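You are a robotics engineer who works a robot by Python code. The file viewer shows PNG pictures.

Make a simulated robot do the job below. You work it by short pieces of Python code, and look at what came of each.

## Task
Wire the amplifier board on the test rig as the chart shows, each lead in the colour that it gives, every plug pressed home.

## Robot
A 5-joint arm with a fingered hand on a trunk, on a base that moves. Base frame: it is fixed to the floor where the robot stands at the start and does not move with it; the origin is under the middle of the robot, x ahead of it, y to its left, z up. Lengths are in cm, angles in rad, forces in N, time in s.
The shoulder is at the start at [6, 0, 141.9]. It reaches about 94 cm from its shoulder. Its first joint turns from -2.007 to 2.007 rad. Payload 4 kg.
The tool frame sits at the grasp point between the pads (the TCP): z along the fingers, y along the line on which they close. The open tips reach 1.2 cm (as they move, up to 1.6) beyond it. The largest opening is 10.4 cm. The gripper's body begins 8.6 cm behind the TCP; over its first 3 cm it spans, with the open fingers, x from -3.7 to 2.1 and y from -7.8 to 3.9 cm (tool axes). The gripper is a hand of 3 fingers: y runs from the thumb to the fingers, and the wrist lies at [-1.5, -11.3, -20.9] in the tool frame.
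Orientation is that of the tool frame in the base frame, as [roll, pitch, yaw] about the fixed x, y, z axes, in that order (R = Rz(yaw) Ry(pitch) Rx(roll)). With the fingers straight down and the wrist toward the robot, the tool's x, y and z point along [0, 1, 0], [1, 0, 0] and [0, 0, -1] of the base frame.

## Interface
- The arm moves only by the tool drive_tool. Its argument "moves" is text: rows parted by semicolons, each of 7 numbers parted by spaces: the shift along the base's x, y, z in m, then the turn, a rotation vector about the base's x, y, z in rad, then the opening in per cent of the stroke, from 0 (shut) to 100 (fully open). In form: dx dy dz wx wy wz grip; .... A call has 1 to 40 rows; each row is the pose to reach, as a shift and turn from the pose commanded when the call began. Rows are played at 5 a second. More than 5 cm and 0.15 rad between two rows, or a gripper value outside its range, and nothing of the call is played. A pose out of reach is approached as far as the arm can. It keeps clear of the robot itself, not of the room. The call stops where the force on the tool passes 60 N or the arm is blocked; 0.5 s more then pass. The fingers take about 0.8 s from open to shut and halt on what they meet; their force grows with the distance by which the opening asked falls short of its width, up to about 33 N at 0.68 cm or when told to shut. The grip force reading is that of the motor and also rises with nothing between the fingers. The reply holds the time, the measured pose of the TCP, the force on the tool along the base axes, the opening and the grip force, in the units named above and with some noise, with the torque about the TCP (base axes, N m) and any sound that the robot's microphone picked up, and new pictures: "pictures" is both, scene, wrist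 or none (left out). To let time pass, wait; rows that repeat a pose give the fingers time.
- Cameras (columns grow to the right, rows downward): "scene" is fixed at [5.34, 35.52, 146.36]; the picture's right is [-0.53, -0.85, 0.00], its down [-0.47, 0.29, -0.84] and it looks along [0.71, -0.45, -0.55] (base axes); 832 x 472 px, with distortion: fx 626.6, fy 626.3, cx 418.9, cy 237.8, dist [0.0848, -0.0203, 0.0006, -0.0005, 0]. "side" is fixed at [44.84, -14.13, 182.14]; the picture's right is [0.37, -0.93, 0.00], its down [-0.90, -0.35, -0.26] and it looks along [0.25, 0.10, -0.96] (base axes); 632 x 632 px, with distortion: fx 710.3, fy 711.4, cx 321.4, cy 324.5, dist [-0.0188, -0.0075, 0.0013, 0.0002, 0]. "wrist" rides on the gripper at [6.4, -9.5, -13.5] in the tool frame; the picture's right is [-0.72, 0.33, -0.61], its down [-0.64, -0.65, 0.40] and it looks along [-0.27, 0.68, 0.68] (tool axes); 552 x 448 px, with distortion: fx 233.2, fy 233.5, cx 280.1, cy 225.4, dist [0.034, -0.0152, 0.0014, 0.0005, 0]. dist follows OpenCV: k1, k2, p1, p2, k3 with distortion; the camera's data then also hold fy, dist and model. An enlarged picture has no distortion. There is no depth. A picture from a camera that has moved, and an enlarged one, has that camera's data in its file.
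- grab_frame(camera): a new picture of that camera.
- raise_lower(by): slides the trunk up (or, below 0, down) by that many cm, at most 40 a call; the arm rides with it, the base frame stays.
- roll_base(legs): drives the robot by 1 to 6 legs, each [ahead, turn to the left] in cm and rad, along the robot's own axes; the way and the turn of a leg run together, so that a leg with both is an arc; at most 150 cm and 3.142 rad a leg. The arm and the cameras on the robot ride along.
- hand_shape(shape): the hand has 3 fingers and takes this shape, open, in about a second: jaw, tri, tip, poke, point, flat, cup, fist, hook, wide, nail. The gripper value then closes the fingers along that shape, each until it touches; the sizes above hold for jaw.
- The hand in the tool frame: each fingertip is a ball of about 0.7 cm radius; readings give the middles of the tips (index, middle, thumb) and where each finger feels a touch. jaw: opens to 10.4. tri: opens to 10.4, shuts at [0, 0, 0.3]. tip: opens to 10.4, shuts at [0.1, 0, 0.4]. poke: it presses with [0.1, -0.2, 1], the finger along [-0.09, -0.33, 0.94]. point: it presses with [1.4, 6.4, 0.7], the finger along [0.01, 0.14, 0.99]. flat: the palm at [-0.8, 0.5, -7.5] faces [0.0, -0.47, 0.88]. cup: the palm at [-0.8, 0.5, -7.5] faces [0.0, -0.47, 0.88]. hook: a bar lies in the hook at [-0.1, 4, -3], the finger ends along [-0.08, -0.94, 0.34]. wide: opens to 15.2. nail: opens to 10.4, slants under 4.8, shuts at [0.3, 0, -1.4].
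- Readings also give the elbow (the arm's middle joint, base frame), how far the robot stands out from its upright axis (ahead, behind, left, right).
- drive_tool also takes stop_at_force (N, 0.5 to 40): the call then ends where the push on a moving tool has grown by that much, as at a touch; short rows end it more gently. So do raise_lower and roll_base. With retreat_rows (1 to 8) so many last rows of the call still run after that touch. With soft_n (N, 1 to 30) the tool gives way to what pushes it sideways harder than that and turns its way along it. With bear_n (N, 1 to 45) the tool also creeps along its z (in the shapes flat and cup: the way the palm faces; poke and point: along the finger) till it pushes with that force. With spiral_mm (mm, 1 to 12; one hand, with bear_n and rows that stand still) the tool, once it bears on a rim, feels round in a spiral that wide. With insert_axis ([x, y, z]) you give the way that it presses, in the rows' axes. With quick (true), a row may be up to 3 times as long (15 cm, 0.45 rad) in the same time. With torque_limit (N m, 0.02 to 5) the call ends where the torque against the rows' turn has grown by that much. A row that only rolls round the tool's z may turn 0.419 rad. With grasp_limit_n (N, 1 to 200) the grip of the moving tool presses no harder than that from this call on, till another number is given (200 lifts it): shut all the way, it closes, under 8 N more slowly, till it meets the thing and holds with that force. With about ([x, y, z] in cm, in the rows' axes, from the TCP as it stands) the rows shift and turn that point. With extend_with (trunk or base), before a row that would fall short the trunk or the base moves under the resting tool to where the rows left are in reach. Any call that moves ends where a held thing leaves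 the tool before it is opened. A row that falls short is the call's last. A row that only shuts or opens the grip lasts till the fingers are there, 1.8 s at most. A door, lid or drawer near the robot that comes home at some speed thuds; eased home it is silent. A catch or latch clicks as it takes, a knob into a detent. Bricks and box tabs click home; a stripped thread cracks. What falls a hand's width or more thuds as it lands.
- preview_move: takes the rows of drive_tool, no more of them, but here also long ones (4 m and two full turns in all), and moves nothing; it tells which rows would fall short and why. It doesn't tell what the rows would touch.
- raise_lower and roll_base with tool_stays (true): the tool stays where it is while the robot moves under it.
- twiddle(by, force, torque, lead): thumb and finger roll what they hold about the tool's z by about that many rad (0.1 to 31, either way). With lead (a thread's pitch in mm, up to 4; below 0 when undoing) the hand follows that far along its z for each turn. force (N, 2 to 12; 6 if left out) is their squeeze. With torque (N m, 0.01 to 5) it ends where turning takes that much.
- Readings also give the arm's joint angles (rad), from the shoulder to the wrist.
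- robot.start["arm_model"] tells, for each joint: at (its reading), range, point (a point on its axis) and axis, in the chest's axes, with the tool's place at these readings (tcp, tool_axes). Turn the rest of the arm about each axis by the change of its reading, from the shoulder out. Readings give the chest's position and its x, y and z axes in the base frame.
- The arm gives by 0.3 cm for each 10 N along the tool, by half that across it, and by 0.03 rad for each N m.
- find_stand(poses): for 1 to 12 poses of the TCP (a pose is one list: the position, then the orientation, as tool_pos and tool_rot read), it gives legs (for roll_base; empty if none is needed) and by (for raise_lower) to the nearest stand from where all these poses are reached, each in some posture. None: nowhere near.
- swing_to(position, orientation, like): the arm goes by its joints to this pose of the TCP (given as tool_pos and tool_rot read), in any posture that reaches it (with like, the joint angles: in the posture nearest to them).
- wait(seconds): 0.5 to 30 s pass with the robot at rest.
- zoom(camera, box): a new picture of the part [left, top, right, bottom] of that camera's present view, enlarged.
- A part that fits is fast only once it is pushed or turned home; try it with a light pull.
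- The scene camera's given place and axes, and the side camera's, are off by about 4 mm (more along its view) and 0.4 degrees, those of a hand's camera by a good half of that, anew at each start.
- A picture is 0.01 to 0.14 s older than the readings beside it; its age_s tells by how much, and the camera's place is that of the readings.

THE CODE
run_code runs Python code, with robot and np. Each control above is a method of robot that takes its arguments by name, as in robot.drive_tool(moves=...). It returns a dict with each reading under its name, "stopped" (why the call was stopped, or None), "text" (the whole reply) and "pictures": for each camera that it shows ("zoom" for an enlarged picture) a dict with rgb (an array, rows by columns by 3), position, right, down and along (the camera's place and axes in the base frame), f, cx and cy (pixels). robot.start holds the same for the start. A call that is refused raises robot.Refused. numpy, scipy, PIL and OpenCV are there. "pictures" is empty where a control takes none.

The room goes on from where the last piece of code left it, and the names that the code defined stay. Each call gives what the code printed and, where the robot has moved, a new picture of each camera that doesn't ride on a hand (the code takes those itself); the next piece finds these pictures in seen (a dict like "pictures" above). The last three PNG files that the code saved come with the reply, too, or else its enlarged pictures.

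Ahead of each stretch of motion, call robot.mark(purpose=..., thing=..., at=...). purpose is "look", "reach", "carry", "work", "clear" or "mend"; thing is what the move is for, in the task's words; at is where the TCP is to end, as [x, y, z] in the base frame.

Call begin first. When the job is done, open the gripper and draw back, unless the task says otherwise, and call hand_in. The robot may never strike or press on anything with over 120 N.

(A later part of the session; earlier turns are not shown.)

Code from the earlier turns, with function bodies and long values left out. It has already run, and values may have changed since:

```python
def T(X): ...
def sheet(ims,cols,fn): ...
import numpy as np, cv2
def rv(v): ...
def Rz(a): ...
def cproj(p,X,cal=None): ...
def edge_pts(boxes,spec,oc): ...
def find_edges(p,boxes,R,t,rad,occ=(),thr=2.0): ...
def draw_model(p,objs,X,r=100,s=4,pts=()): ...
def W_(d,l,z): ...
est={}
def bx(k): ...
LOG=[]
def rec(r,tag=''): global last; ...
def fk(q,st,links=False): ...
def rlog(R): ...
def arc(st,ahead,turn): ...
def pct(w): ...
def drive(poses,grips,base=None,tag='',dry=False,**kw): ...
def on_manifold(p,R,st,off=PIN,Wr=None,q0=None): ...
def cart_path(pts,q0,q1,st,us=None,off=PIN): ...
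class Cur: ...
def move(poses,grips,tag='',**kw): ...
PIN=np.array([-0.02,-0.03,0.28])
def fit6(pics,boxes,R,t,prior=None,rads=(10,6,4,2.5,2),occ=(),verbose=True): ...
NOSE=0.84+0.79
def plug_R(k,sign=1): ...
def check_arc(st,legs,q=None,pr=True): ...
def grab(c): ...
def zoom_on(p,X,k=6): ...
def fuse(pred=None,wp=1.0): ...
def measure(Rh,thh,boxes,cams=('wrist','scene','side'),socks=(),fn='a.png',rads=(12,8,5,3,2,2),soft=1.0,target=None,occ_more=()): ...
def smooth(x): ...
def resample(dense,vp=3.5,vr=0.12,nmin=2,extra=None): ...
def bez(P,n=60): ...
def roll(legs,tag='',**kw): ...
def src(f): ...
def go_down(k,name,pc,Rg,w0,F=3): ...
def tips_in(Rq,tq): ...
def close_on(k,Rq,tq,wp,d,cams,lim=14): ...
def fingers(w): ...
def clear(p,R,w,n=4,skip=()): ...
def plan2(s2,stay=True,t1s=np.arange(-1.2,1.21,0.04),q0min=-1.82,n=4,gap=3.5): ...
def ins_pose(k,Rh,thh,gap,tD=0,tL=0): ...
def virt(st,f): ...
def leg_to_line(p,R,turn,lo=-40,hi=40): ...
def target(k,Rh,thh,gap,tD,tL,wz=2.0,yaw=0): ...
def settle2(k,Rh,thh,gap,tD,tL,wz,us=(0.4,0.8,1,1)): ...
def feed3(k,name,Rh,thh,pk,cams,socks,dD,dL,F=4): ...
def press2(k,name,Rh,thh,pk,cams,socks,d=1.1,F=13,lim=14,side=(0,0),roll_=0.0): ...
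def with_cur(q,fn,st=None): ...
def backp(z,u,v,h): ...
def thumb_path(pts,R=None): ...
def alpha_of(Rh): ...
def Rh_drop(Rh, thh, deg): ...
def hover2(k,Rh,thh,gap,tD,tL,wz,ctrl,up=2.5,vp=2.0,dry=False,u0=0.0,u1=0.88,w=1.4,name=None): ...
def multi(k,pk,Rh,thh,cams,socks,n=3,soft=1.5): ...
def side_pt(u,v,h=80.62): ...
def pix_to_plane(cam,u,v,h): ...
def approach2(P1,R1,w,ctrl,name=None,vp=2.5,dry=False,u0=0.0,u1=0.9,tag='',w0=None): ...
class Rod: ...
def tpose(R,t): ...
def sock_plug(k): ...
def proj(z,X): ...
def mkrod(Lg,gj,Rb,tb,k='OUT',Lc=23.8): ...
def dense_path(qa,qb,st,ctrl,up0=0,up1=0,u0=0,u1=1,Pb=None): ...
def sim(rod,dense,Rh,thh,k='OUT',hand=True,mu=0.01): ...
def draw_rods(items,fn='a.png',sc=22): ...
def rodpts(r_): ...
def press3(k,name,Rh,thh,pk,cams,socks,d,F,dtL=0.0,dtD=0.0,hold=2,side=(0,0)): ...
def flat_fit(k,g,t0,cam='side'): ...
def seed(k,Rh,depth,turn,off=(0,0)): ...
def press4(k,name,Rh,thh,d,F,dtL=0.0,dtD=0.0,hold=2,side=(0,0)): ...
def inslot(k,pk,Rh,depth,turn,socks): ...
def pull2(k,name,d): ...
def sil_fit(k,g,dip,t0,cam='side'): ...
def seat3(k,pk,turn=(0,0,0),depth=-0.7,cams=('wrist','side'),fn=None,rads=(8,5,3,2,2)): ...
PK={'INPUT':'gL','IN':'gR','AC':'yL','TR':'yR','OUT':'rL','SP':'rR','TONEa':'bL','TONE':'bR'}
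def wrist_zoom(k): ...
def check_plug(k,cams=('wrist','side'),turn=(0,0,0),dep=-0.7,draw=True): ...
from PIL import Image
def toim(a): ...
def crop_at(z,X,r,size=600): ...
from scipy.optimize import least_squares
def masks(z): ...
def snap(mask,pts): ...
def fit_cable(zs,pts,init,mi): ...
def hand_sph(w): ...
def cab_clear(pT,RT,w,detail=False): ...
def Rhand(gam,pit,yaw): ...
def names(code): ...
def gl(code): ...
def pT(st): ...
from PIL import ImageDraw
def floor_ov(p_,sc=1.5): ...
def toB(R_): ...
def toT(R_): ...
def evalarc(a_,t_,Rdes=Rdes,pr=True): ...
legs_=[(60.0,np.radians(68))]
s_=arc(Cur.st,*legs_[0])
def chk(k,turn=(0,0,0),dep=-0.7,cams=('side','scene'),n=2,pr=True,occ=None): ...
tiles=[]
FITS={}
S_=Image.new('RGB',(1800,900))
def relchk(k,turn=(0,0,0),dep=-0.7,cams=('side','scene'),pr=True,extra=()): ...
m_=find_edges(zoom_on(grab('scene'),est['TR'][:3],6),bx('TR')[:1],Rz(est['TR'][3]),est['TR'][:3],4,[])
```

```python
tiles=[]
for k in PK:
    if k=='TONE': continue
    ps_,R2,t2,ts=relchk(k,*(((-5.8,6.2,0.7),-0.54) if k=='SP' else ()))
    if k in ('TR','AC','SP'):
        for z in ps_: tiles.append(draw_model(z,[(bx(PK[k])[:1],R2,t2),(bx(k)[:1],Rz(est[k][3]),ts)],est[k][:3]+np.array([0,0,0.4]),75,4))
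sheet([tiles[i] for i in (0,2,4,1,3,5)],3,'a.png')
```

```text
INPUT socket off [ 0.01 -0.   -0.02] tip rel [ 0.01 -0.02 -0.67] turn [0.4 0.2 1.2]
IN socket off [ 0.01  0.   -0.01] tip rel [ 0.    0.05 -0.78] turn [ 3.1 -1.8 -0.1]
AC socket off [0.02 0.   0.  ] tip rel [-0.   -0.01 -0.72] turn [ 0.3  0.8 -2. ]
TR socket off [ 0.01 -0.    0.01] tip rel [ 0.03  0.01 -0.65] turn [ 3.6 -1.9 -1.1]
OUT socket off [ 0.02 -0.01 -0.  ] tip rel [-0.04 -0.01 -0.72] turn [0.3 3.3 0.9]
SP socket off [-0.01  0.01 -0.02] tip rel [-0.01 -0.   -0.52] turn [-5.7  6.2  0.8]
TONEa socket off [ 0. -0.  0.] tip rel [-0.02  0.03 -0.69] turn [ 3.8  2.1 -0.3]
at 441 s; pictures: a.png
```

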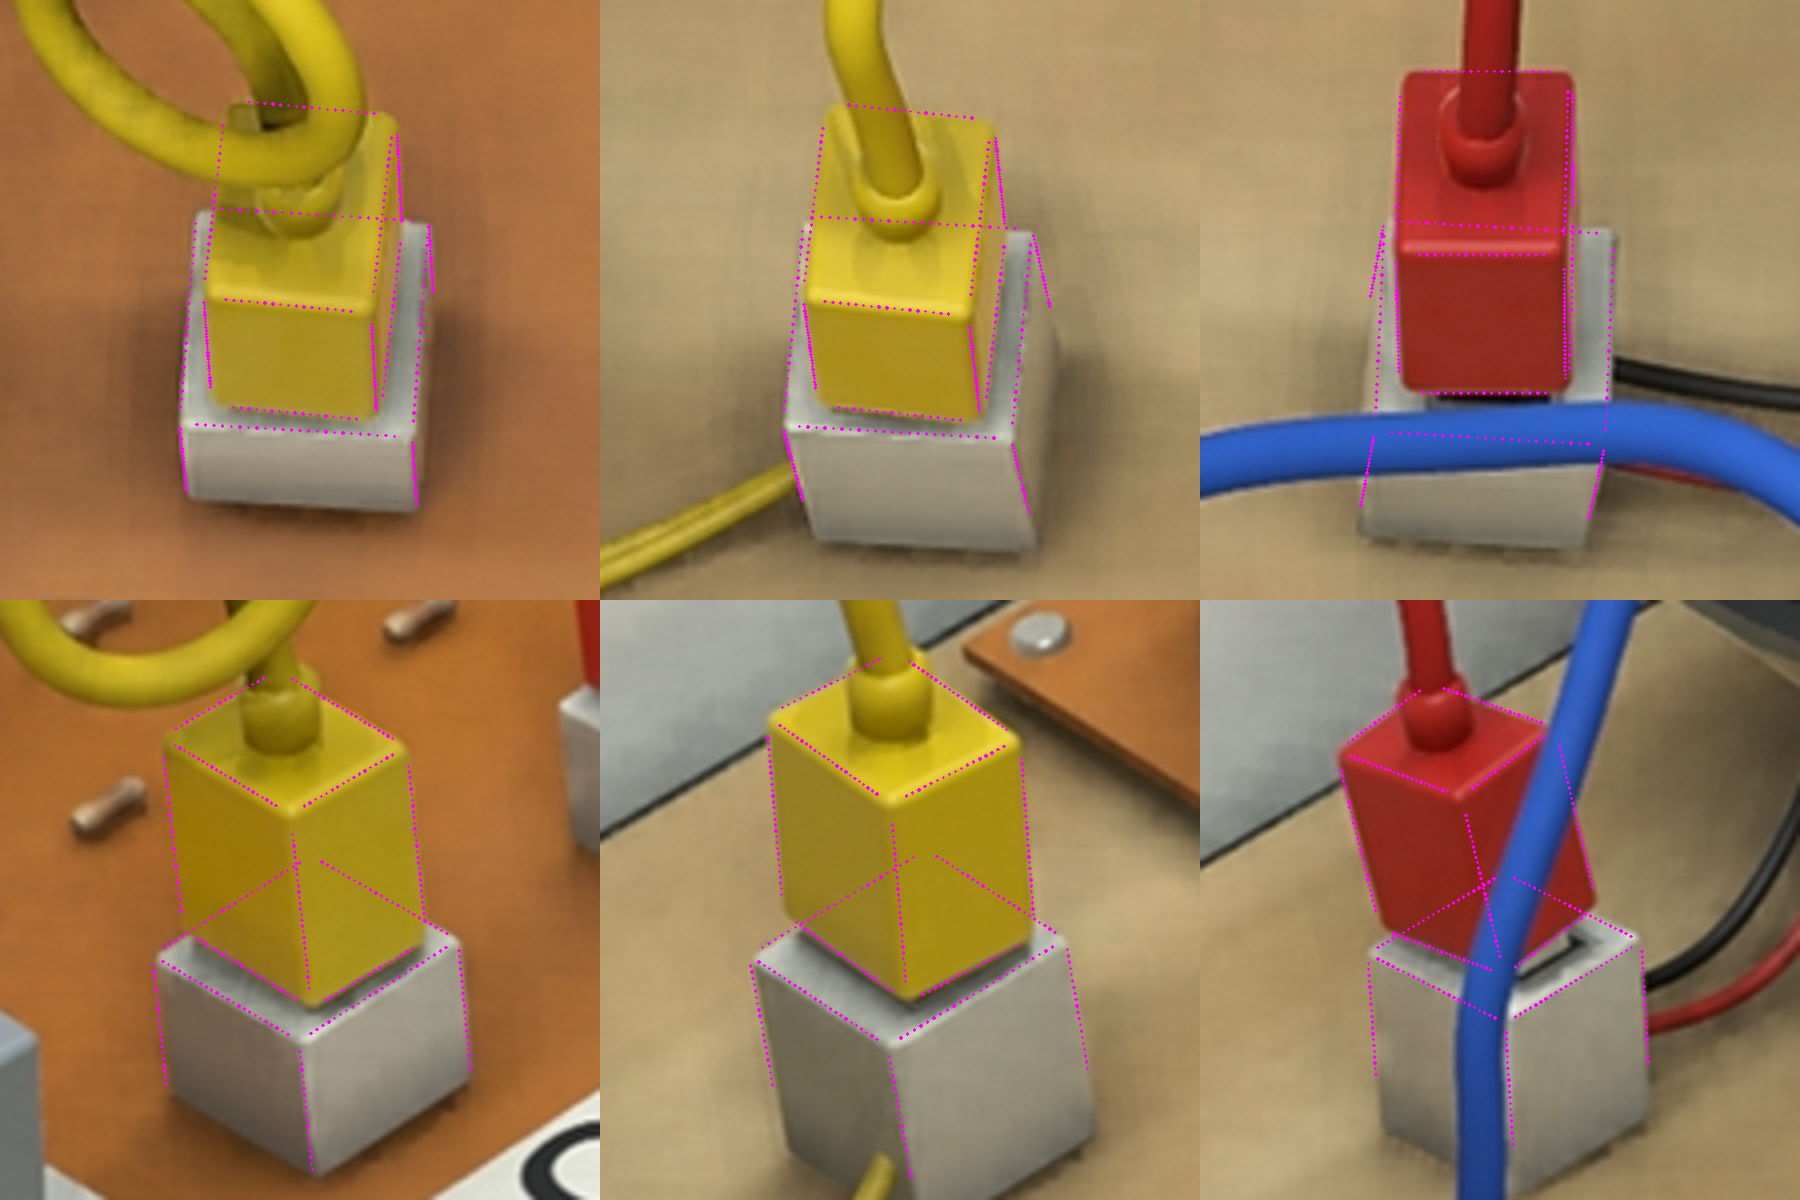

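```python
import os,glob
fs=sorted(glob.glob('*.png'),key=os.path.getmtime); print(os.getcwd(),len(fs),fs[:5],fs[-5:])
print(os.listdir('.')[:10])
f_=[f for f in fs if 'zoom' in f]
if f_:
    im_=Image.open(f_[-1]); print(im_.info)
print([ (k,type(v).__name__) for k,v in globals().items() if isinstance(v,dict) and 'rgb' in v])
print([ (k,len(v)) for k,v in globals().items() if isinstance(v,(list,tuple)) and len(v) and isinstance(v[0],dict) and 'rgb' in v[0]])
print([(i,tag,r_['t'],list(r_['pictures'].keys())) for i,(tag,r_) in enumerate(LOG) if r_.get('pictures')])
```

```text
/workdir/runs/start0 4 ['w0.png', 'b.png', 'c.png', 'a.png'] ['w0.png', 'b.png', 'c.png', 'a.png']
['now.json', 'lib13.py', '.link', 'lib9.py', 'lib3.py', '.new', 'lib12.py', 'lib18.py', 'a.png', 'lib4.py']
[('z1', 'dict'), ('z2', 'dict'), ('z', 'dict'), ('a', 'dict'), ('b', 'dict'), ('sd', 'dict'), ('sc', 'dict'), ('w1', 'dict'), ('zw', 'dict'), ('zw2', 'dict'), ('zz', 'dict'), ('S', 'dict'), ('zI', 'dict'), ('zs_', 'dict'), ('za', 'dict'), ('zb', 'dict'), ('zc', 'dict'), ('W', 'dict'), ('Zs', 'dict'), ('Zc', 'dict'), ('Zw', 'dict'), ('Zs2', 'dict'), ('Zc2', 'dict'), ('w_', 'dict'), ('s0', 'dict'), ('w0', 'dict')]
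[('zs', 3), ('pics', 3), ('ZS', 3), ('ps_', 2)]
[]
at 441 s; pictures: none, as the robot has not moved
```

```python
print(src(approach2)); print(src(cart_path)); print(src(go_down)); print(src(close_on)); print(src(press4)); print(src(pull2)); print(src(settle2)); print(src(target))
```

```text
approach2 
 on_manifold + NULL P1, R1 Cur st PIN call4 UNPACK_SEQUENCE4 UNPACK_SEQUENCE2 =>pp, Rp_ =>q1, e =>er Cur p Cur R PIN @ + =>P_ cart_path + NULL bez + NULL P_ BLIST1 list + NULL ctrl call1 + P1 BLIST1 + call1 Cur q copy + NULL|self call0 q1 Cur st smooth + NULL np linspace + NULL|self 0 1 60 call3 u0 - u1, u0 - / call1 call5 UNPACK_SEQUENCE2 =>dense =>qs Cur p Cur R BTUPLE2 dense 0 => resample + NULL dense vp 0.135 np r_ np ones + NULL|self 49 call1 np linspace + NULL|self 1 1.6 10 call3 BTUPLE2 [] ('extra',) call_KW4 UNPACK_SEQUENCE2 =>poses =>us dry TO_BOOL POP_JUMP_IF_FALSE227 print + NULL len + NULL poses call1 q1 round + NULL|self 2 call1 'left' np degrees + NULL|self T + NULL er call1 call1 round + NULL|self 1 call1 call4 POP_TOP poses None None 2 BSLICE3 [] poses -1 None BINARY_SLICE + GET_ITER FOR_ITER126 UNPACK_SEQUENCE2 =>p =>R print + NULL T + NULL p call1 round + NULL|self 1 call1 'wrist' T + NULL p R WR @ + call1 round + NULL|self 0 call1 'cam' T + NULL p R CAMP @ + call1 round + NULL|self 0 call1 clear + NULL p R w 2 call4 call6 POP_TOP JUMP_BACKWARD128 END_FOR POP_TOP poses RETURN_VALUE robot mark + NULL|self 'reach' name poses -1 [] 0 [] round + NULL|self 1 call1 tolist + NULL|self call0 ('purpose', 'thing', 'at call_KW3 POP_TOP move + NULL poses pct + NULL w call1 tag call3 RETURN_VALUE
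None
cart_path 
 MAKE_CELL3 MAKE_CELL5 MAKE_CELL13 MAKE_CELL14 MAKE_CELL15 MAKE_CELL16 st BTUPLE1 <code object pr at 0x55c MAKE_FUNCTION SET_FUNCTION_ATTRIBUTE8 =>pr pr q0 call1 pr q1 call1 =>a1, a0 us POP_JUMP_IF_NOT_NONE32 np linspace + NULL|self 0 1 len + NULL pts call1 call3 JUMP_FORWARD1 us =>us, q0 copy + NULL|self call0 =>q BLIST0 =>out BLIST0 =>qs zip + NULL pts, us call2 GET_ITER EXTENDED_ARG1 FOR_ITER311 UNPACK_SEQUENCE2 =>P =>u q0 4 [] q1 4 [] q0 4 [] - u * + q 4 => a0, a1 a0 - u * + =>a P a off pr q st BTUPLE6 <code object f at 0x7f9b MAKE_FUNCTION SET_FUNCTION_ATTRIBUTE8 =>f least_squares + NULL f q None 4 BINARY_SLICE 'lm' ('method',) call_KW3 =>r, r x q None 4 => np abs + NULL|self r fun call1 max + NULL|self call0 0.05 bool(>) POP_JUMP_IF_TRUE76 q QR None None BSLICE2 0 BTUPLE2 [] 0.03 - < any + NULL|self call0 TO_BOOL POP_JUMP_IF_TRUE38 q QR None None BSLICE2 1 BTUPLE2 [] 0.03 + > any + NULL|self call0 TO_BOOL POP_JUMP_IF_FALSE49 print + NULL 'path trouble' round + NULL u 2 call2 r fun round + NULL|self 2 call1 q call4 POP_TOP out append + NULL|self fk + NULL q st call2 call1 POP_TOP qs append + NULL|self q copy + NULL|self call0 call1 POP_TOP EXTENDED_ARG1 JUMP_BACKWARD314 END_FOR POP_TOP out np array + NULL|self qs call1 BTUPLE2 RETURN_VALUE
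None
go_down 
 resample + NULL line_to + NULL pc, Rg PIN @ - Rg call2 0.8 0.1 call3 UNPACK_SEQUENCE2 =>poses, us poses, poses -1 [] BLIST1 + =>poses robot mark + NULL|self 'reach' name, poses -1 [] 0 [] round + NULL|self 1 call1 tolist + NULL|self call0 ('purpose', 'thing', 'at call_KW3 POP_TOP move + NULL poses pct + NULL w0 call1 'down ' k + F ('stop_at_force',) call_KW4 =>r, r RETURN_VALUE
None
close_on 
 Cur p copy + NULL|self call0 Cur R copy + NULL|self call0 BTUPLE2 =>b drive + NULL (0.3, 0.8, 1, 1, 1) GET_ITER u SWAP2 BLIST0 SWAP2 GET_ITER FOR_ITER17 =>u, b 0 [] d, u * + b 1 [] BTUPLE2 LIST_APPEND2 JUMP_BACKWARD19 END_FOR POP_TOP SWAP2 =>u pct + NULL wp 0.45 + call1 pct + NULL wp 0.1 + call1 pct + NULL wp 0.3 - call1 0 0 BLIST5 b 'close ' k + lim ('grasp_limit_n',) call_KW5 =>r fuse + NULL call0 POP_TOP measure + NULL Cur R T Rq @ Cur R T tq Cur p - @ bx + NULL k call1 cams 2 ('cams', 'soft') call_KW5 RETURN_VALUE SWAP2 POP_TOP SWAP2 =>u RERAISE0
None
press4 
 Cur p copy + NULL|self call0 Cur R copy + NULL|self call0 BTUPLE2 =>b b 0 [] b 1 [] thh, Rh None None BSLICE2 0 BTUPLE2 [] NOSE * + @ + =>tip b 1 [] RAX @ =>ax np cross + NULL|self Zv ax call2 =>pit, pit np linalg norm + NULL|self pit call1 /= =>pit np array + NULL|self T + NULL ax call1 None 2 BINARY_SLICE T + NULL pit call1 None 2 BINARY_SLICE BLIST2 call1 T =>A np linalg solve + NULL|self A np radians + NULL|self dtD, dtL BLIST2 call1 call2 =>c, c 0 [] ax * c 1 [] pit * + =>w max + NULL 2 int + NULL np ceil + NULL|self d 0.19 / call1 call1 call2 =>n list + NULL np arange + NULL|self 1 n 1 + call2 d * n / call1 d BLIST1 hold * + =>xs BLIST0 =>poses xs GET_ITER FOR_ITER99 =>x min + NULL 1 x 0.85 d * / call2 =>u rv + NULL w u * call1 =>Q poses append + NULL|self tip Q b 0 [] tip - @ + W_ + NULL side 0 [] u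 * side 1 [] u * x UNARY_NEGATIVE call3 + Q b 1 [] @ BTUPLE2 call1 POP_TOP JUMP_BACKWARD101 END_FOR POP_TOP robot mark + NULL|self 'work' name, b 0 [] BLIST0 (0, 0, 0.6) LIST_EXTEND1 - round + NULL|self 1 call1 tolist + NULL|self call0 ('purpose', 'thing', 'at call_KW3 POP_TOP drive + NULL poses 0 b 'press ' k + F ('stop_at_force',) call_KW5 =>r fuse + NULL call0 POP_TOP r RETURN_VALUE
None
pull2 
 robot mark + NULL|self 'work' name Cur p round + NULL|self 1 call1 tolist + NULL|self call0 ('purpose', 'thing', 'at call_KW3 POP_TOP Cur p copy + NULL|self call0 Cur R copy + NULL|self call0 BTUPLE2 =>b drive + NULL 0.45 d * 0.8 d * d, d d BTUPLE5 GET_ITER x SWAP2 BLIST0 SWAP2 GET_ITER FOR_ITER37 =>x, b 0 [] np array + NULL|self 0 0 x BLIST3 call1 + b 1 [] BTUPLE2 LIST_APPEND2 JUMP_BACKWARD39 END_FOR POP_TOP SWAP2 =>x 0 b 'pull ' k + call4 =>r fuse + NULL call0 POP_TOP r RETURN_VALUE SWAP2 POP_TOP SWAP2 =>x RERAISE0
None
settle2 
 target + NULL k, Rh thh, gap tD, tL wz call7 UNPACK_SEQUENCE4 =>a, B =>q, tn print + NULL '   aim turn' tn call2 POP_TOP Cur p copy + NULL|self call0 Cur R copy + NULL|self call0 BTUPLE2 =>b rlog + NULL B, b 1 [] T @ call1 =>w, a b 0 [] - =>d drive + NULL us GET_ITER u SWAP2 BLIST0 SWAP2 GET_ITER FOR_ITER94 =>u, b 0 [] d np array + NULL|self min + NULL 1 1.6 u * call2 min + NULL 1 1.6 u * call2 u BLIST3 call1 * + rv + NULL w min + NULL 1 1.3 u * call2 * call1 b 1 [] @ BTUPLE2 LIST_APPEND2 JUMP_BACKWARD96 END_FOR POP_TOP SWAP2 =>u 0 b 'settle ' k + 5 ('stop_at_force',) call_KW5 =>r fuse + NULL call0 POP_TOP r RETURN_VALUE SWAP2 POP_TOP SWAP2 =>u RERAISE0
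None
target 
 ins_pose + NULL k, Rh thh, gap tD, tL call6 UNPACK_SEQUENCE2 =>p, R thh, Rh None None BSLICE2 0 BTUPLE2 [] NOSE * + =>off on_manifold + NULL est k [] None 3 BINARY_SLICE 0 0 gap BLIST3 + Rz + NULL np radians + NULL|self yaw call1 call1 R @ Cur st off np diag + NULL|self 1 1 wz BLIST3 call1 call5 UNPACK_SEQUENCE4 UNPACK_SEQUENCE2 =>a, B =>q, e =>er plug_R + NULL k call1 =>R0 B, Rh @ =>Rp R0 None None BSLICE2 1 BTUPLE2 [] Rp None None BSLICE2 1 BTUPLE2 [] @ 0 bool(<) POP_JUMP_IF_FALSE26 R0 np diag + NULL|self BLIST0 (1, -1, -1) LIST_EXTEND1 call1 @ =>R0 a, B q np degrees + NULL|self T + NULL rlog + NULL Rp R0 T @ call1 call1 call1 round + NULL|self 1 call1 BTUPLE4 RETURN_VALUE
None
at 441 s; pictures: none, as the robot has not moved
```

```python
Rq,tq=FITS['SP']
Pg=tq+Rq@np.array([-0.2,0,0]); print('pinch point',T(Pg).round(2))
(pg,Rg),qg,e_,er_=on_manifold(Pg,toB(Rhand(-14,3,-3)),Cur.st,PIN)
Rt_=toT(Rg); print(qg.round(2),'axes',Rt_.T.round(2).tolist()); print('in plug y',(Rq.T@Rg[:,1]).round(2), 'upright y',(plug_R('SP').T@Rg[:,1]).round(2))
zb_=-Rg[:,2]
Ppre=Pg+zb_*2.2+W_(0,-0.15,0)
ctrl=[W_(70,-29,102.5),W_(85,-39,104),Ppre+zb_*9+W_(0,-1.2,0),Ppre+zb_*3.5+W_(0,-0.7,0)]
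(pp_,Rp_),q1_,_,_=on_manifold(Ppre,Rg,Cur.st,PIN)
P0_=Cur.p+Cur.R@PIN
pts_=bez([P0_]+ctrl+[Ppre])
dense,qs=cart_path(pts_,Cur.q.copy(),q1_,Cur.st,smooth(np.linspace(0,1,60)/0.6))
dense[0]=(Cur.p,Cur.R)
poses,us=resample(dense,2.8,0.135,extra=np.r_[np.ones(40),np.linspace(1,2.6,19)])
ws=7.94+(2.3-7.94)*smooth(np.array(us)/0.4)
for (p_,R_),w_,u_ in zip(poses,ws,us): print(round(u_,2),T(p_).round(1),round(w_,1),np.round(cab_clear(T(p_),toT(R_),w_),1))
for d_ in (1.5,0.8,0): print(d_,cab_clear(T(pg+zb_*d_),toT(Rg),2.3,True))
print(cab_clear(T(pg)+[-0.18,-0.18,-0.2],toT(Rg),1.3,True))
```

```text
pinch point [ 86.12 -33.81  84.2 ]
[-1.21  0.92  1.59 -0.    0.38] axes [[0.08, 0.97, 0.22], [1.0, -0.07, -0.05], [-0.03, 0.22, -0.97]]
in plug y [-0.06  1.    0.08] upright y [0.05 1.   0.07]
0.01 [ 60.  -21.8  99.4] 7.9 [24.2 21.1 30.3 29.7 34.6]
0.04 [ 61.1 -22.5  99.7] 7.7 [23.3 20.1 29.5 28.7 33.6]
0.1 [ 62.9 -23.8 100.2] 7.1 [21.7 18.6 28.2 27.3 31.8]
0.15 [ 64.6 -25.  100.7] 6.1 [20.2 17.2 27.  26.  30.1]
0.2 [ 66.1 -26.  101. ] 5.2 [19.2 16.  26.  24.9 28.8]
0.24 [ 67.5 -27.  101.2] 4.3 [18.4 14.7 24.8 24.  27.5]
0.28 [ 68.8 -27.8 101.3] 3.6 [17.8 13.2 23.5 23.1 26.4]
0.31 [ 70.2 -28.7 101.5] 3.0 [17.2 11.7 22.3 22.3 25.2]
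0.35 [ 71.5 -29.6 101.5] 2.5 [16.8 10.3 21.1 21.5 23.8]
0.39 [ 72.9 -30.5 101.5] 2.3 [16.3  8.9 19.9 20.5 22.2]
0.44 [ 74.5 -31.5 101.4] 2.3 [15.9  7.5 18.6 19.4 20.6]
0.49 [ 76.3 -32.6 101.2] 2.3 [14.4  6.1 17.2 18.2 18.6]
0.56 [ 78.6 -34.  100.6] 2.3 [12.5  5.  15.5 16.8 16.1]
0.62 [ 80.9 -35.1  99.6] 2.3 [10.6  3.9 13.9 15.4 13.7]
0.69 [ 82.9 -36.   98. ] 2.3 [ 8.6  2.9 12.  13.8 11.3]
0.75 [ 84.4 -36.5  96.3] 2.3 [ 6.8  2.8 10.2 12.2  9.4]
0.79 [ 85.2 -36.5  94.6] 2.3 [ 5.2  3.1  8.5 10.7  8.1]
0.83 [ 85.7 -36.4  93.1] 2.3 [3.9 3.1 7.  9.4 7.2]
0.87 [ 86.  -36.1  91.7] 2.3 [2.9 2.7 5.7 8.2 6.5]
0.9 [ 86.2 -35.8  90.4] 2.3 [2.  2.  4.6 7.  6. ]
0.93 [ 86.2 -35.5  89.2] 2.3 [1.4 1.3 3.7 6.  5.6]
0.96 [ 86.3 -35.1  88.1] 2.3 [1.  1.  3.1 5.1 5.2]
0.98 [ 86.2 -34.8  87.3] 2.3 [0.9 0.3 2.8 4.4 5. ]
1.0 [ 86.2 -34.6  86.8] 2.3 [0.8 0.  2.7 4.1 4.9]
1.0 [ 86.2 -34.5  86.6] 2.3 [ 0.8 -0.1  2.8  4.   4.8]
1.5 {'red': (np.float64(0.77), [0.35, 2.177, -1.6]), 'blue': (np.float64(-0.38), [0.3, -5.2, -8.5]), 'spk': np.float64(2.88), 'sink': np.float64(3.53), 'chart': np.float64(4.65)}
0.8 {'red': (np.float64(0.81), [0.08, 1.65, 0.3]), 'blue': (np.float64(-0.46), [0.3, -5.2, -8.5]), 'spk': np.float64(2.57), 'sink': np.float64(3.33), 'chart': np.float64(4.47)}
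0 {'red': (np.float64(0.91), [0.6, 2.9219999999999997, -4.8]), 'blue': (np.float64(-0.38), [0.3, -5.2, -8.5]), 'spk': np.float64(2.11), 'sink': np.float64(3.15), 'chart': np.float64(4.27)}
{'red': (np.float64(0.63), [0.35, 1.827, -1.6]), 'blue': (np.float64(-0.26), [0.3, -5.2, -8.5]), 'spk': np.float64(1.81), 'sink': np.float64(3.39), 'chart': np.float64(4.56)}
at 441 s; pictures: none, as the robot has not moved
```

```python
robot.mark(purpose='mend',thing='red lead plug at SPEAKER',at=poses[-1][0].round(1).tolist())
r=move(poses+[poses[-1]],[pct(w_) for w_ in ws]+[pct(2.3)],'hover SP again')
fuse()
tips_in(Rq,tq)
X=est['SP'][:3]+np.array([0,0,2.5])
tiles=[]
for c,kk in (('scene',6),('wrist',3),('side',6)):
    z=zoom_on(grab(c),X,kk); tiles.append(crop_at(z,X,min(220,7/np.linalg.norm(X-np.array(z['position']))*z['f']),640))
S_=Image.new('RGB',(1920,640))
for i,t_ in enumerate(tiles): S_.paste(t_,(640*i,0))
S_.save('a.png')
```

```text
t 446.7 stopped None TCP(D,L,z) [ 86.11 -34.44  86.44] F [ 0.7  1.1 -0.1] tq [-0.02, 0.01, -0.02] w 2.36 gf 0.3 q [-1.199  0.876  1.6    0.038  0.372] stand [ 20.04 -46.42 113.83] -55.95
    fingertips: [[0.1, 1.79, 0.38], [-0.85, -0.34, -4.74], [0.04, -1.98, 0.29]]
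    joints allow a turn about the tool's z of: [0.0, 0.0]
    off aim [-0.06  0.01 -0.08] [-0.09  0.2   0.05]
at 447 s; pictures: scene, side, a.png
```

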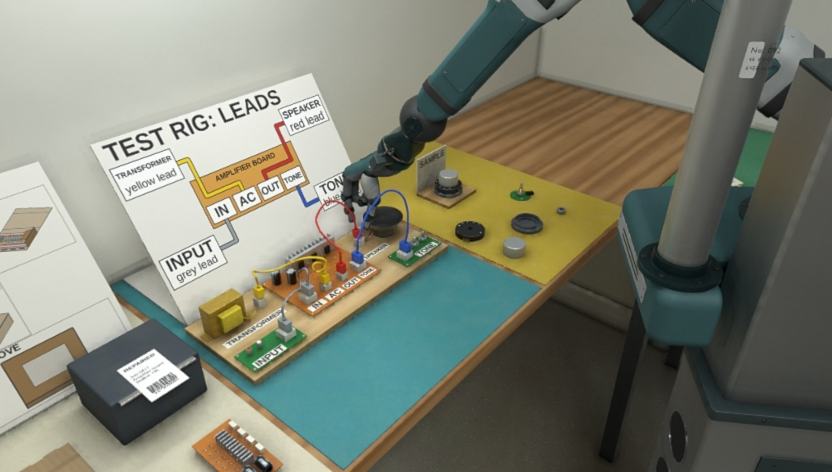

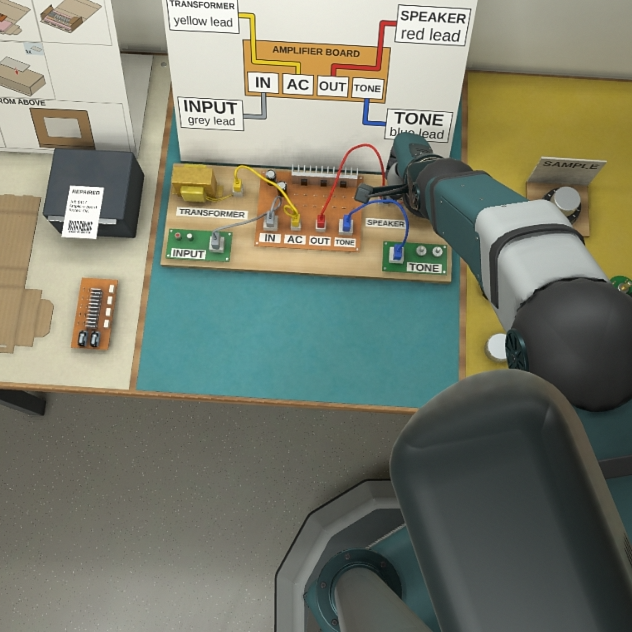

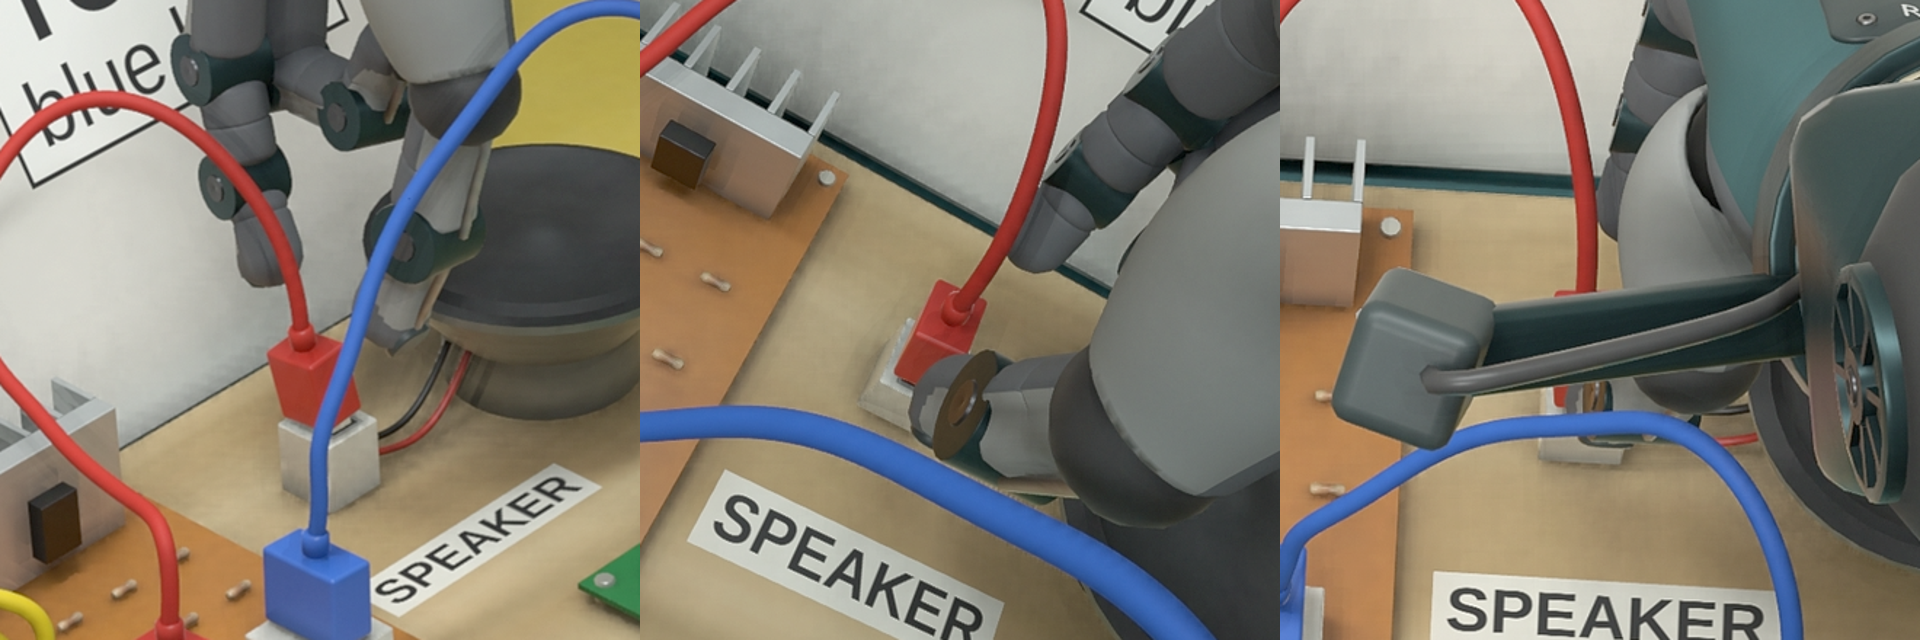

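```python
Rh=Cur.R.T@Rq; thh=Cur.R.T@(tq-Cur.p); print('expected',thh.round(2))
Rh2,thh2=measure(Rh,thh,bx('rR')[:1],('wrist','scene'),socks=('SP',),soft=1.0,target='SP',rads=(8,5,3,2,2))
print('measured',thh2.round(2), 'delta in table',T(Cur.R@(thh2-thh)).round(2))
print('TCP',T(Cur.p).round(2),'plug',T(Cur.p+Cur.R@thh2).round(2),'was',T(tq).round(2))
print(src(tips_in))
```

```text
expected [0.09 0.03 2.58]
   fit n [('wrist', 95), ('scene', 133)] ['SP'] px 0.35 tool moved [ 0.04  0.04 -0.12] in hand [0.03 0.01 2.48] turned [-2.   3.   0.1] pinch in plug [-2.07 -0.11  0.52]
   tip minus socket (D,L,z) [ 0.04  0.05 -0.58] turn off (about D,L,z) deg [-2.8  4.2  0.2]
measured [0.03 0.01 2.48] delta in table [-0.02 -0.08  0.09]
TCP [ 86.18 -34.44  86.39] plug [ 86.12 -33.87  83.97] was [ 86.1  -33.83  84.  ]
tips_in 
 np array + NULL|self last 'fingertips' [] float call2 0 2 BLIST2 [] =>ft, ft GET_ITER f SWAP2 BLIST0 SWAP2 GET_ITER FOR_ITER69 =>f, Rq T Cur p Cur R f @ + tq - @ round + NULL|self 2 call1 LIST_APPEND2 JUMP_BACKWARD71 END_FOR POP_TOP SWAP2 =>f RETURN_VALUE SWAP2 POP_TOP SWAP2 =>f RERAISE0
None
at 447 s; pictures: a.png
```

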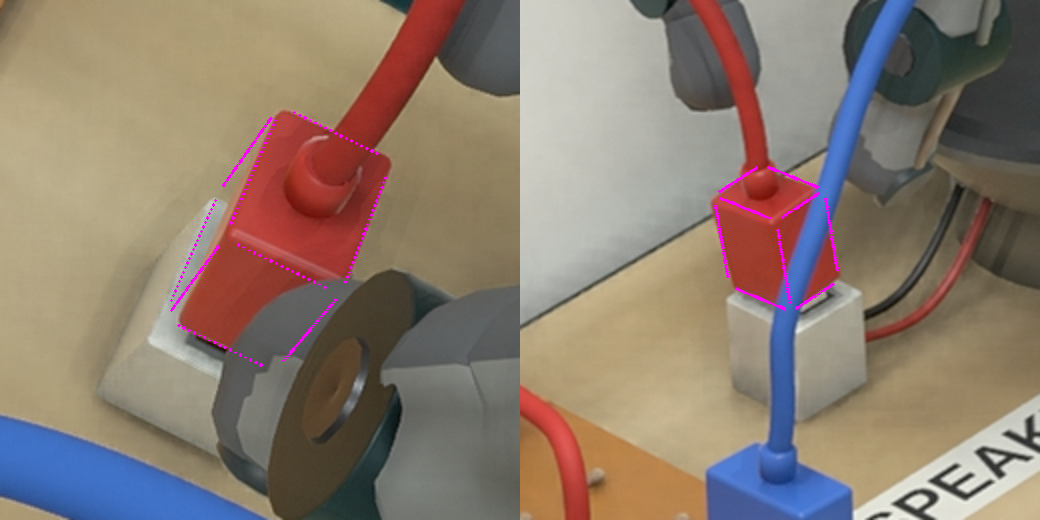

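```python
Pg=W_(86.12,-33.85,84.17)
(pg,Rg),qg,e_,er_=on_manifold(Pg,Cur.R,Cur.st,PIN)
b_=(Cur.p.copy(),Cur.R.copy())
poses=[(b_[0]+(pg-b_[0])*u_,rv(rlog(Rg@b_[1].T)*u_)@b_[1]) for u_ in (0.25,0.55,0.8,0.95,1,1)]
robot.mark(purpose='mend',thing='red lead plug at SPEAKER',at=pg.round(1).tolist())
r=drive(poses,pct(2.3),b_,'down SP again',stop_at_force=4)
fuse()
Rh=Cur.R.T@Rq; thh=Cur.R.T@(tq-Cur.p)
Rh2,thh2=measure(Rh,thh,bx('rR')[:1],('wrist','scene'),socks=('SP',),soft=1.0,target='SP',rads=(8,5,3,2,2))
print(tips_in(Rq,tq), tips_in(Cur.R@Rh2,Cur.p+Cur.R@thh2))
```

```text
t 448.2 stopped None TCP(D,L,z) [ 86.11 -33.91  84.57] F [-0.2  0.3 -1.1] tq [0.0, -0.02, 0.02] w 2.36 gf 0.1 q [-1.206  0.918  1.588  0.009  0.379] stand [ 20.21 -46.46 113.91] -55.84
    fingertips: [[0.1, 1.79, 0.38], [-0.85, -0.34, -4.74], [0.04, -1.98, 0.29]]
    joints allow a turn about the tool's z of: [0.0, 0.0]
   fit n [('wrist', 98), ('scene', 116)] [] px 0.23 tool moved [-0.04  0.03 -0.08] in hand [-0.05 -0.01  0.48] turned [-0.8 -1.7  0.8] pinch in plug [-0.18 -0.01 -0.07]
   tip minus socket (D,L,z) [-0.02 -0.04 -0.54] turn off (about D,L,z) deg [-7.4  5.9 -0.2]
[array([-0.23,  1.8 ,  0.03]), array([-0.11, -1.96, -0.19])] [array([-0.22,  1.8 ,  0.  ]), array([-0.13, -1.97, -0.15])]
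at 448 s; pictures: scene, side, a.png
```

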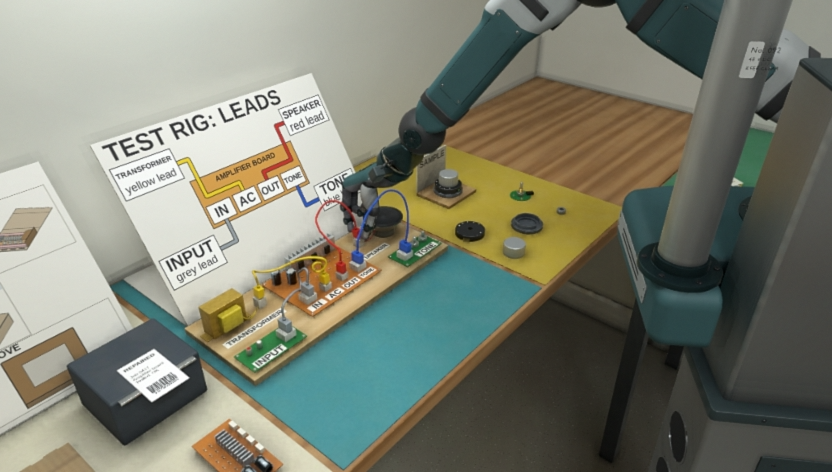

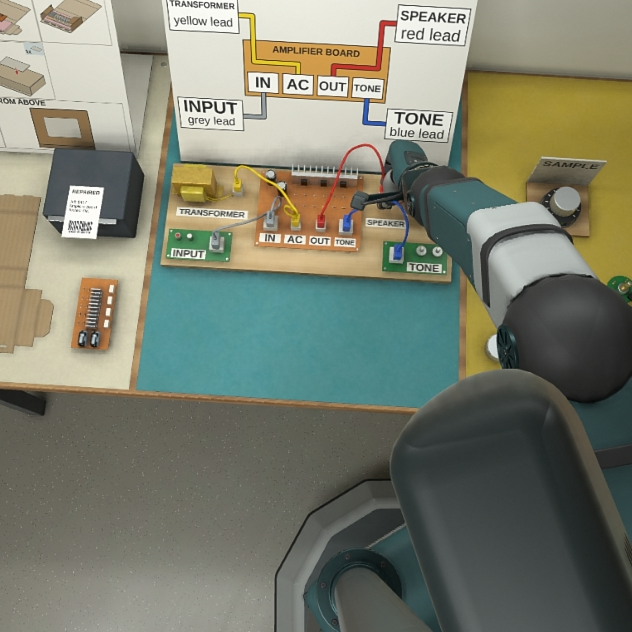

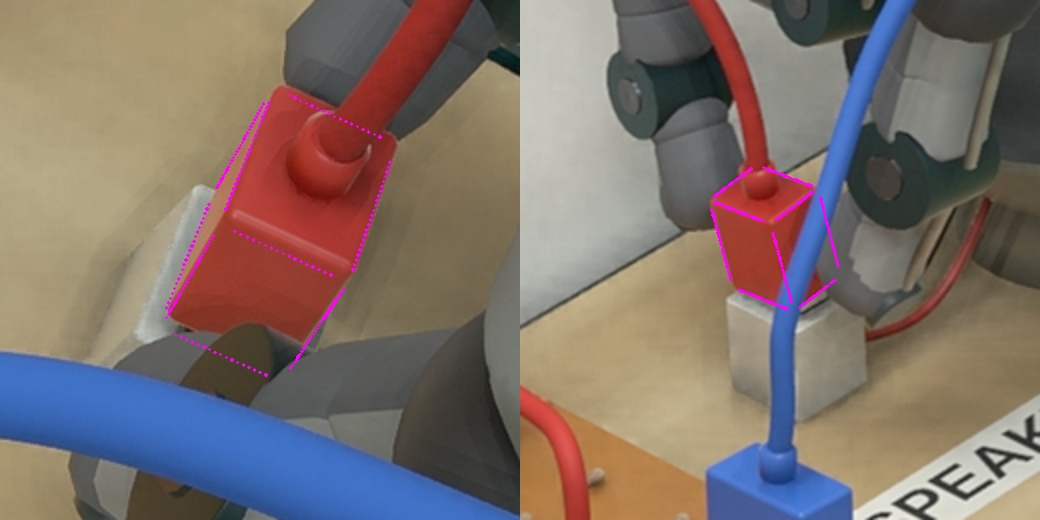

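```python
robot.mark(purpose='mend',thing='red lead plug at SPEAKER',at=Cur.p.round(1).tolist())
Rh,thh=close_on('rR',Rq,tq,1.38,W_(0.02,-0.06,0),('wrist','scene'),lim=14)
print(last['text'])
```

```text
t 449.8 stopped None TCP(D,L,z) [ 86.15 -33.92  84.57] F [ 0.8 -0.1  0.9] tq [0.02, -0.02, 0.01] w 1.56 gf 13.8 q [-1.206  0.918  1.587  0.009  0.379] stand [ 20.2  -46.47 113.87] -55.85
    mean force: [-0.12, -0.02, 1.16]
    fingertips: [[0.1, 1.16, 0.3], [-0.92, -0.31, -5.67], [0.03, -1.11, 0.2]]
    touch: [[0.02, 0.81, 0.37], -, [0.11, -0.56, 0.25]]
    joints allow a turn about the tool's z of: [0.0, 0.0]
   fit n [('wrist', 22), ('scene', 87)] [] px 0.35 tool moved [-0.07 -0.07 -0.01] in hand [-0.08  0.03  0.64] turned [-4.5 -1.1  9. ] pinch in plug [-0.42  0.03 -0.01]
t: 449.8
tool_pos: [92.39, -6.06, 84.57]
tool_rot: [-3.09, -0.218, 1.8]
force: [0.8, 0.1, 0.9]
mean force: [-0.12, -0.02, 1.16]
torque: [0.02, -0.02, 0.01]
width: 1.56
gripper_force: 13.8
shape: tip
fingertips: [[0.1, 1.16, 0.3], [-0.92, -0.31, -5.67], [0.03, -1.11, 0.2]]
touch: [[0.02, 0.81, 0.37], -, [0.11, -0.56, 0.25]]
joint angles: [-1.206, 0.918, 0.0, 1.587, 0.0, 0.009, 0.379]
elbow: [63.03, -26.95, 131.78]
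joints allow a turn about the tool's z of: [0.0, 0.0]
trunk travel left (down, up): [-65.3, 33.7]
robot x, y, heading: [33.13, -37.81, -0.668]
stands out: [32.7, 28.6, 65.2, 32.6]
chest position: [33.32, -38.18, 113.97]
chest axes: [[0.786, -0.6182, 0.0], [0.6182, 0.786, -0.0002], [0.0001, 0.0001, 1.0]]
at 450 s; pictures: scene, side, a.png
```

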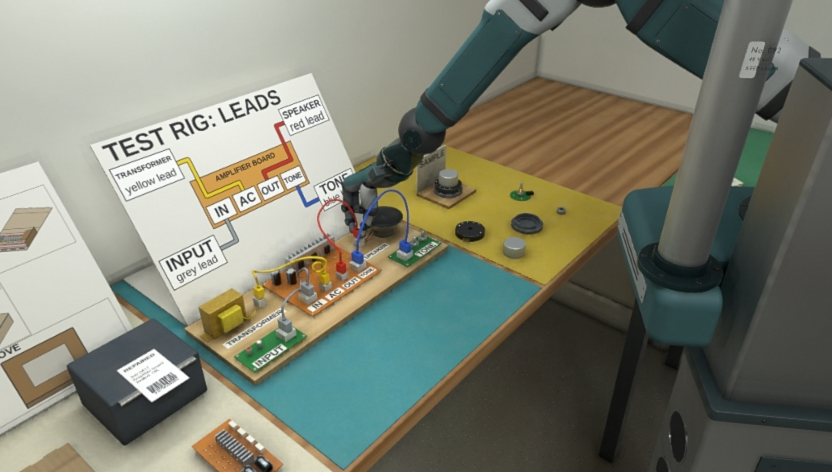

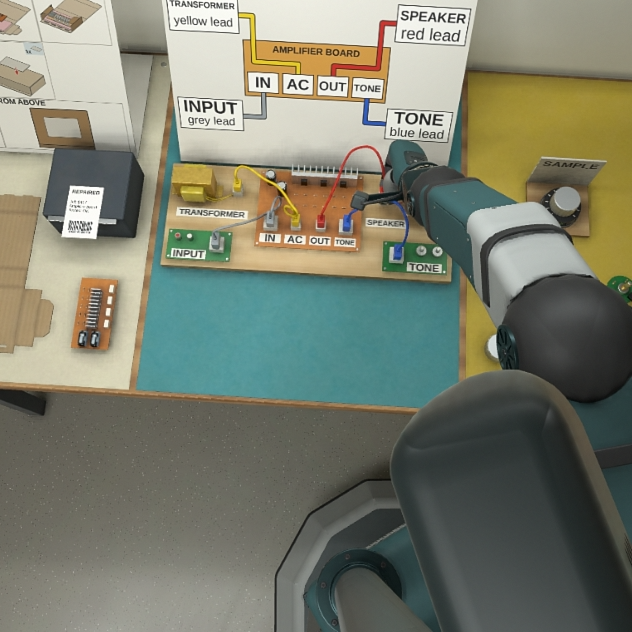

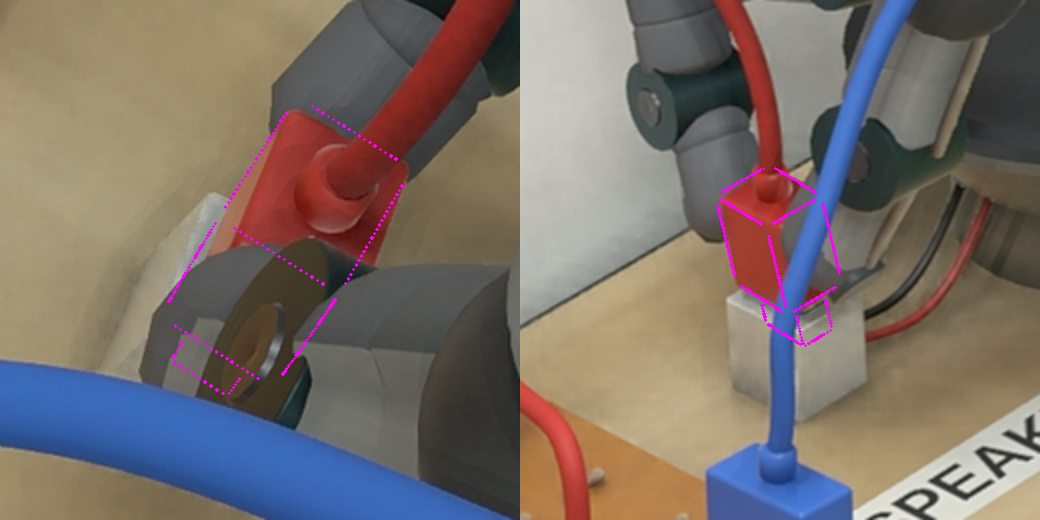

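```python
def views(fn='a.png',models=(),cams=('scene','wrist','side'),half=1.9):
    X=est['SP'][:3]+np.array([0,0,0.7]); tiles=[]; zz_=[]
    for c in cams:
        z=zoom_on(grab(c),X,6); zz_.append(z)
        u_=np.ravel(cproj(z,X)); r_=half/np.linalg.norm(X-np.array(z['position']))*z['f']
        im_=toim(z['rgb']).crop((int(u_[0]-r_),int(u_[1]-r_),int(u_[0]-r_)+int(2*r_),int(u_[1]-r_)+int(2*r_))).resize((640,640),Image.BICUBIC)
        z['crop']=(int(u_[0]-r_),int(u_[1]-r_),640/int(2*r_))
        dr_=ImageDraw.Draw(im_)
        for P_,col in models:
            for a_,b_ in (cproj(z,P_)+0.5-z['crop'][:2])*z['crop'][2]: dr_.ellipse((a_-2,b_-2,a_+2,b_+2),fill=col)
        tiles.append(im_)
    S_=Image.new('RGB',(640*len(cams),640))
    for i,t_ in enumerate(tiles): S_.paste(t_,(640*i,0))
    S_.save(fn); return zz_
def corners(R_,t_,h=(0.84,0.69,0.54)):
    return np.array([t_+R_@(np.array([sx,sy,sz])*h) for sx in (-1,1) for sy in (-1,1) for sz in (-1,1)])
SC=np.array([est['SP'][:3]+W_(a_*0.735,b_*0.735,0) for a_ in (-1,1) for b_ in (-1,1)])
Rup=plug_R('SP'); tup=est['SP'][:3]+[0,0,-0.72+NOSE]
zz_=views(models=[(corners(Rq,tq),'yellow'),(corners(Rup,tup),'lime'),(SC,'cyan')])
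print(bx('rR'),bx('SP'))
```

```text
[(array([0., 0., 0.]), array([0.841, 0.691, 0.539]), 0.08, 'body'), (array([1.235, 0.   , 0.   ]), array([0.394, 0.488, 0.278]), 0.0, 'nose')] [(array([ 0. ,  0. , -0.6]), array([0.735, 0.735, 0.6  ]), 0.0, 'nobot'), (array([0.   , 0.   , 0.064]), array([0.566, 0.363, 0.   ]), 0.0, 'top')]
at 450 s; pictures: a.png
```

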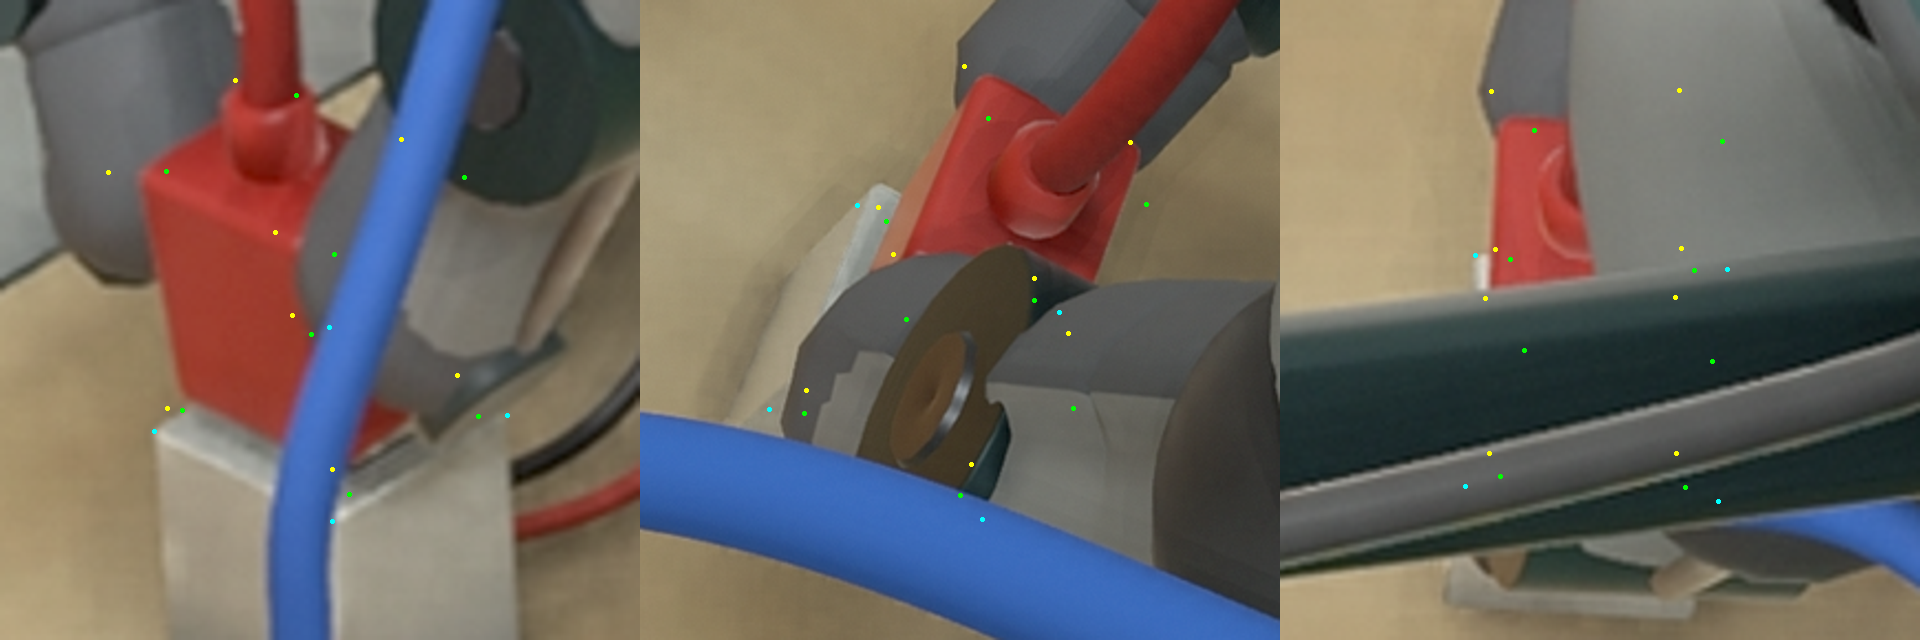

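```python
def redness(z):
    a_=z['rgb'].astype(float); return (a_[...,0]-0.5*(a_[...,1]+a_[...,2]))/(a_.sum(2)/3+20)
def cn(sx,sy,sz,R_,t_,h=np.array([0.82,0.67,0.52])): return t_+R_@(np.array([sx,sy,sz])*h)
def pfit(zz_,obs,R0_,t0_,wsock=None):
    def toz(i,p): c=zz_[i]['crop']; return np.array([(p[0]-640*i)/c[2]+c[0]-0.5,p[1]/c[2]+c[1]-0.5])
    sh_=np.zeros(2)
    if wsock is not None: sh_=toz(1,wsock)-np.ravel(cproj(zz_[1],est['SP'][:3]+W_(0.735,0.735,0)))
    def f_(x):
        R_=rv(x[:3])@R0_; t_=t0_+x[3:6]; out=[]
        for i,ca,cb,pts in obs:
            A_,B_=cproj(zz_[i],np.array([cn(*ca,R_,t_),cn(*cb,R_,t_)]))+(sh_ if i==1 else 0)
            n_=np.array([-(B_-A_)[1],(B_-A_)[0]]); n_/=np.linalg.norm(n_)
            sc_=np.linalg.norm(t_-zz_[i]['position'])/zz_[i]['f']
            out+=[(toz(i,p)-A_)@n_*sc_/(0.02 if i!=1 else 0.03) for p in pts]
        tip=t_+R_[:,0]*NOSE-est['SP'][:3]
        return np.r_[out,tip[:2]/0.08,x[:3]/0.2]
    s_=least_squares(f_,np.zeros(6),loss='soft_l1')
    R_=rv(s_.x[:3])@R0_; t_=t0_+s_.x[3:6]
    print('tip',T(t_+R_[:,0]*NOSE-est['SP'][:3]).round(2),'turn',np.degrees(T(rlog(R_@Rup.T))).round(1),'rms',np.sqrt(np.mean(s_.fun**2)).round(2),'centre',T(t_).round(2))
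    return R_,t_
print(T(Rup.T).round(2))
obs=[(0,(-1,1,-1),(1,1,-1),[(143,205),(180,380)]),(0,(-1,1,-1),(-1,-1,-1),[(160,187),(290,240)]),(0,(1,1,-1),(1,-1,-1),[(195,405),(280,446)]),
     (0,(1,-1,-1),(1,-1,1),[(358,460),(408,427)]),(0,(-1,1,-1),(-1,1,1),[(160,162),(220,122)]),
     (2,(-1,1,-1),(-1,-1,-1),[(1498,135),(1491,280)]),(2,(-1,1,-1),(-1,1,1),[(1512,118),(1565,120)]),
     (1,(-1,1,-1),(-1,1,1),[(1000,78),(1050,108)]),(1,(-1,1,1),(-1,-1,1),[(1137,170),(1098,272)]),(1,(-1,1,-1),(-1,-1,-1),[(965,100),(905,245)])]
R1_,t1_=pfit(zz_,obs,Rq,tq,wsock=(878,182))
fuse(); print(T(Cur.p).round(2), tips_in(R1_,t1_))
zz_=views(models=[(corners(R1_,t1_),'yellow'),(corners(Rup,tup),'lime'),(SC,'cyan')])
```

```text
[[ 0.  0. -1.]
 [ 1. -0.  0.]
 [-0. -1.  0.]]
tip [-0.1  -0.   -0.53] turn [-5.8  3.3 -0.7] rms 0.57 centre [ 85.95 -33.84  84.02]
[ 86.21 -33.92  84.56] [array([-0.29,  1.4 ,  0.  ]), array([-0.36, -0.87, -0.02])]
at 450 s; pictures: a.png
```

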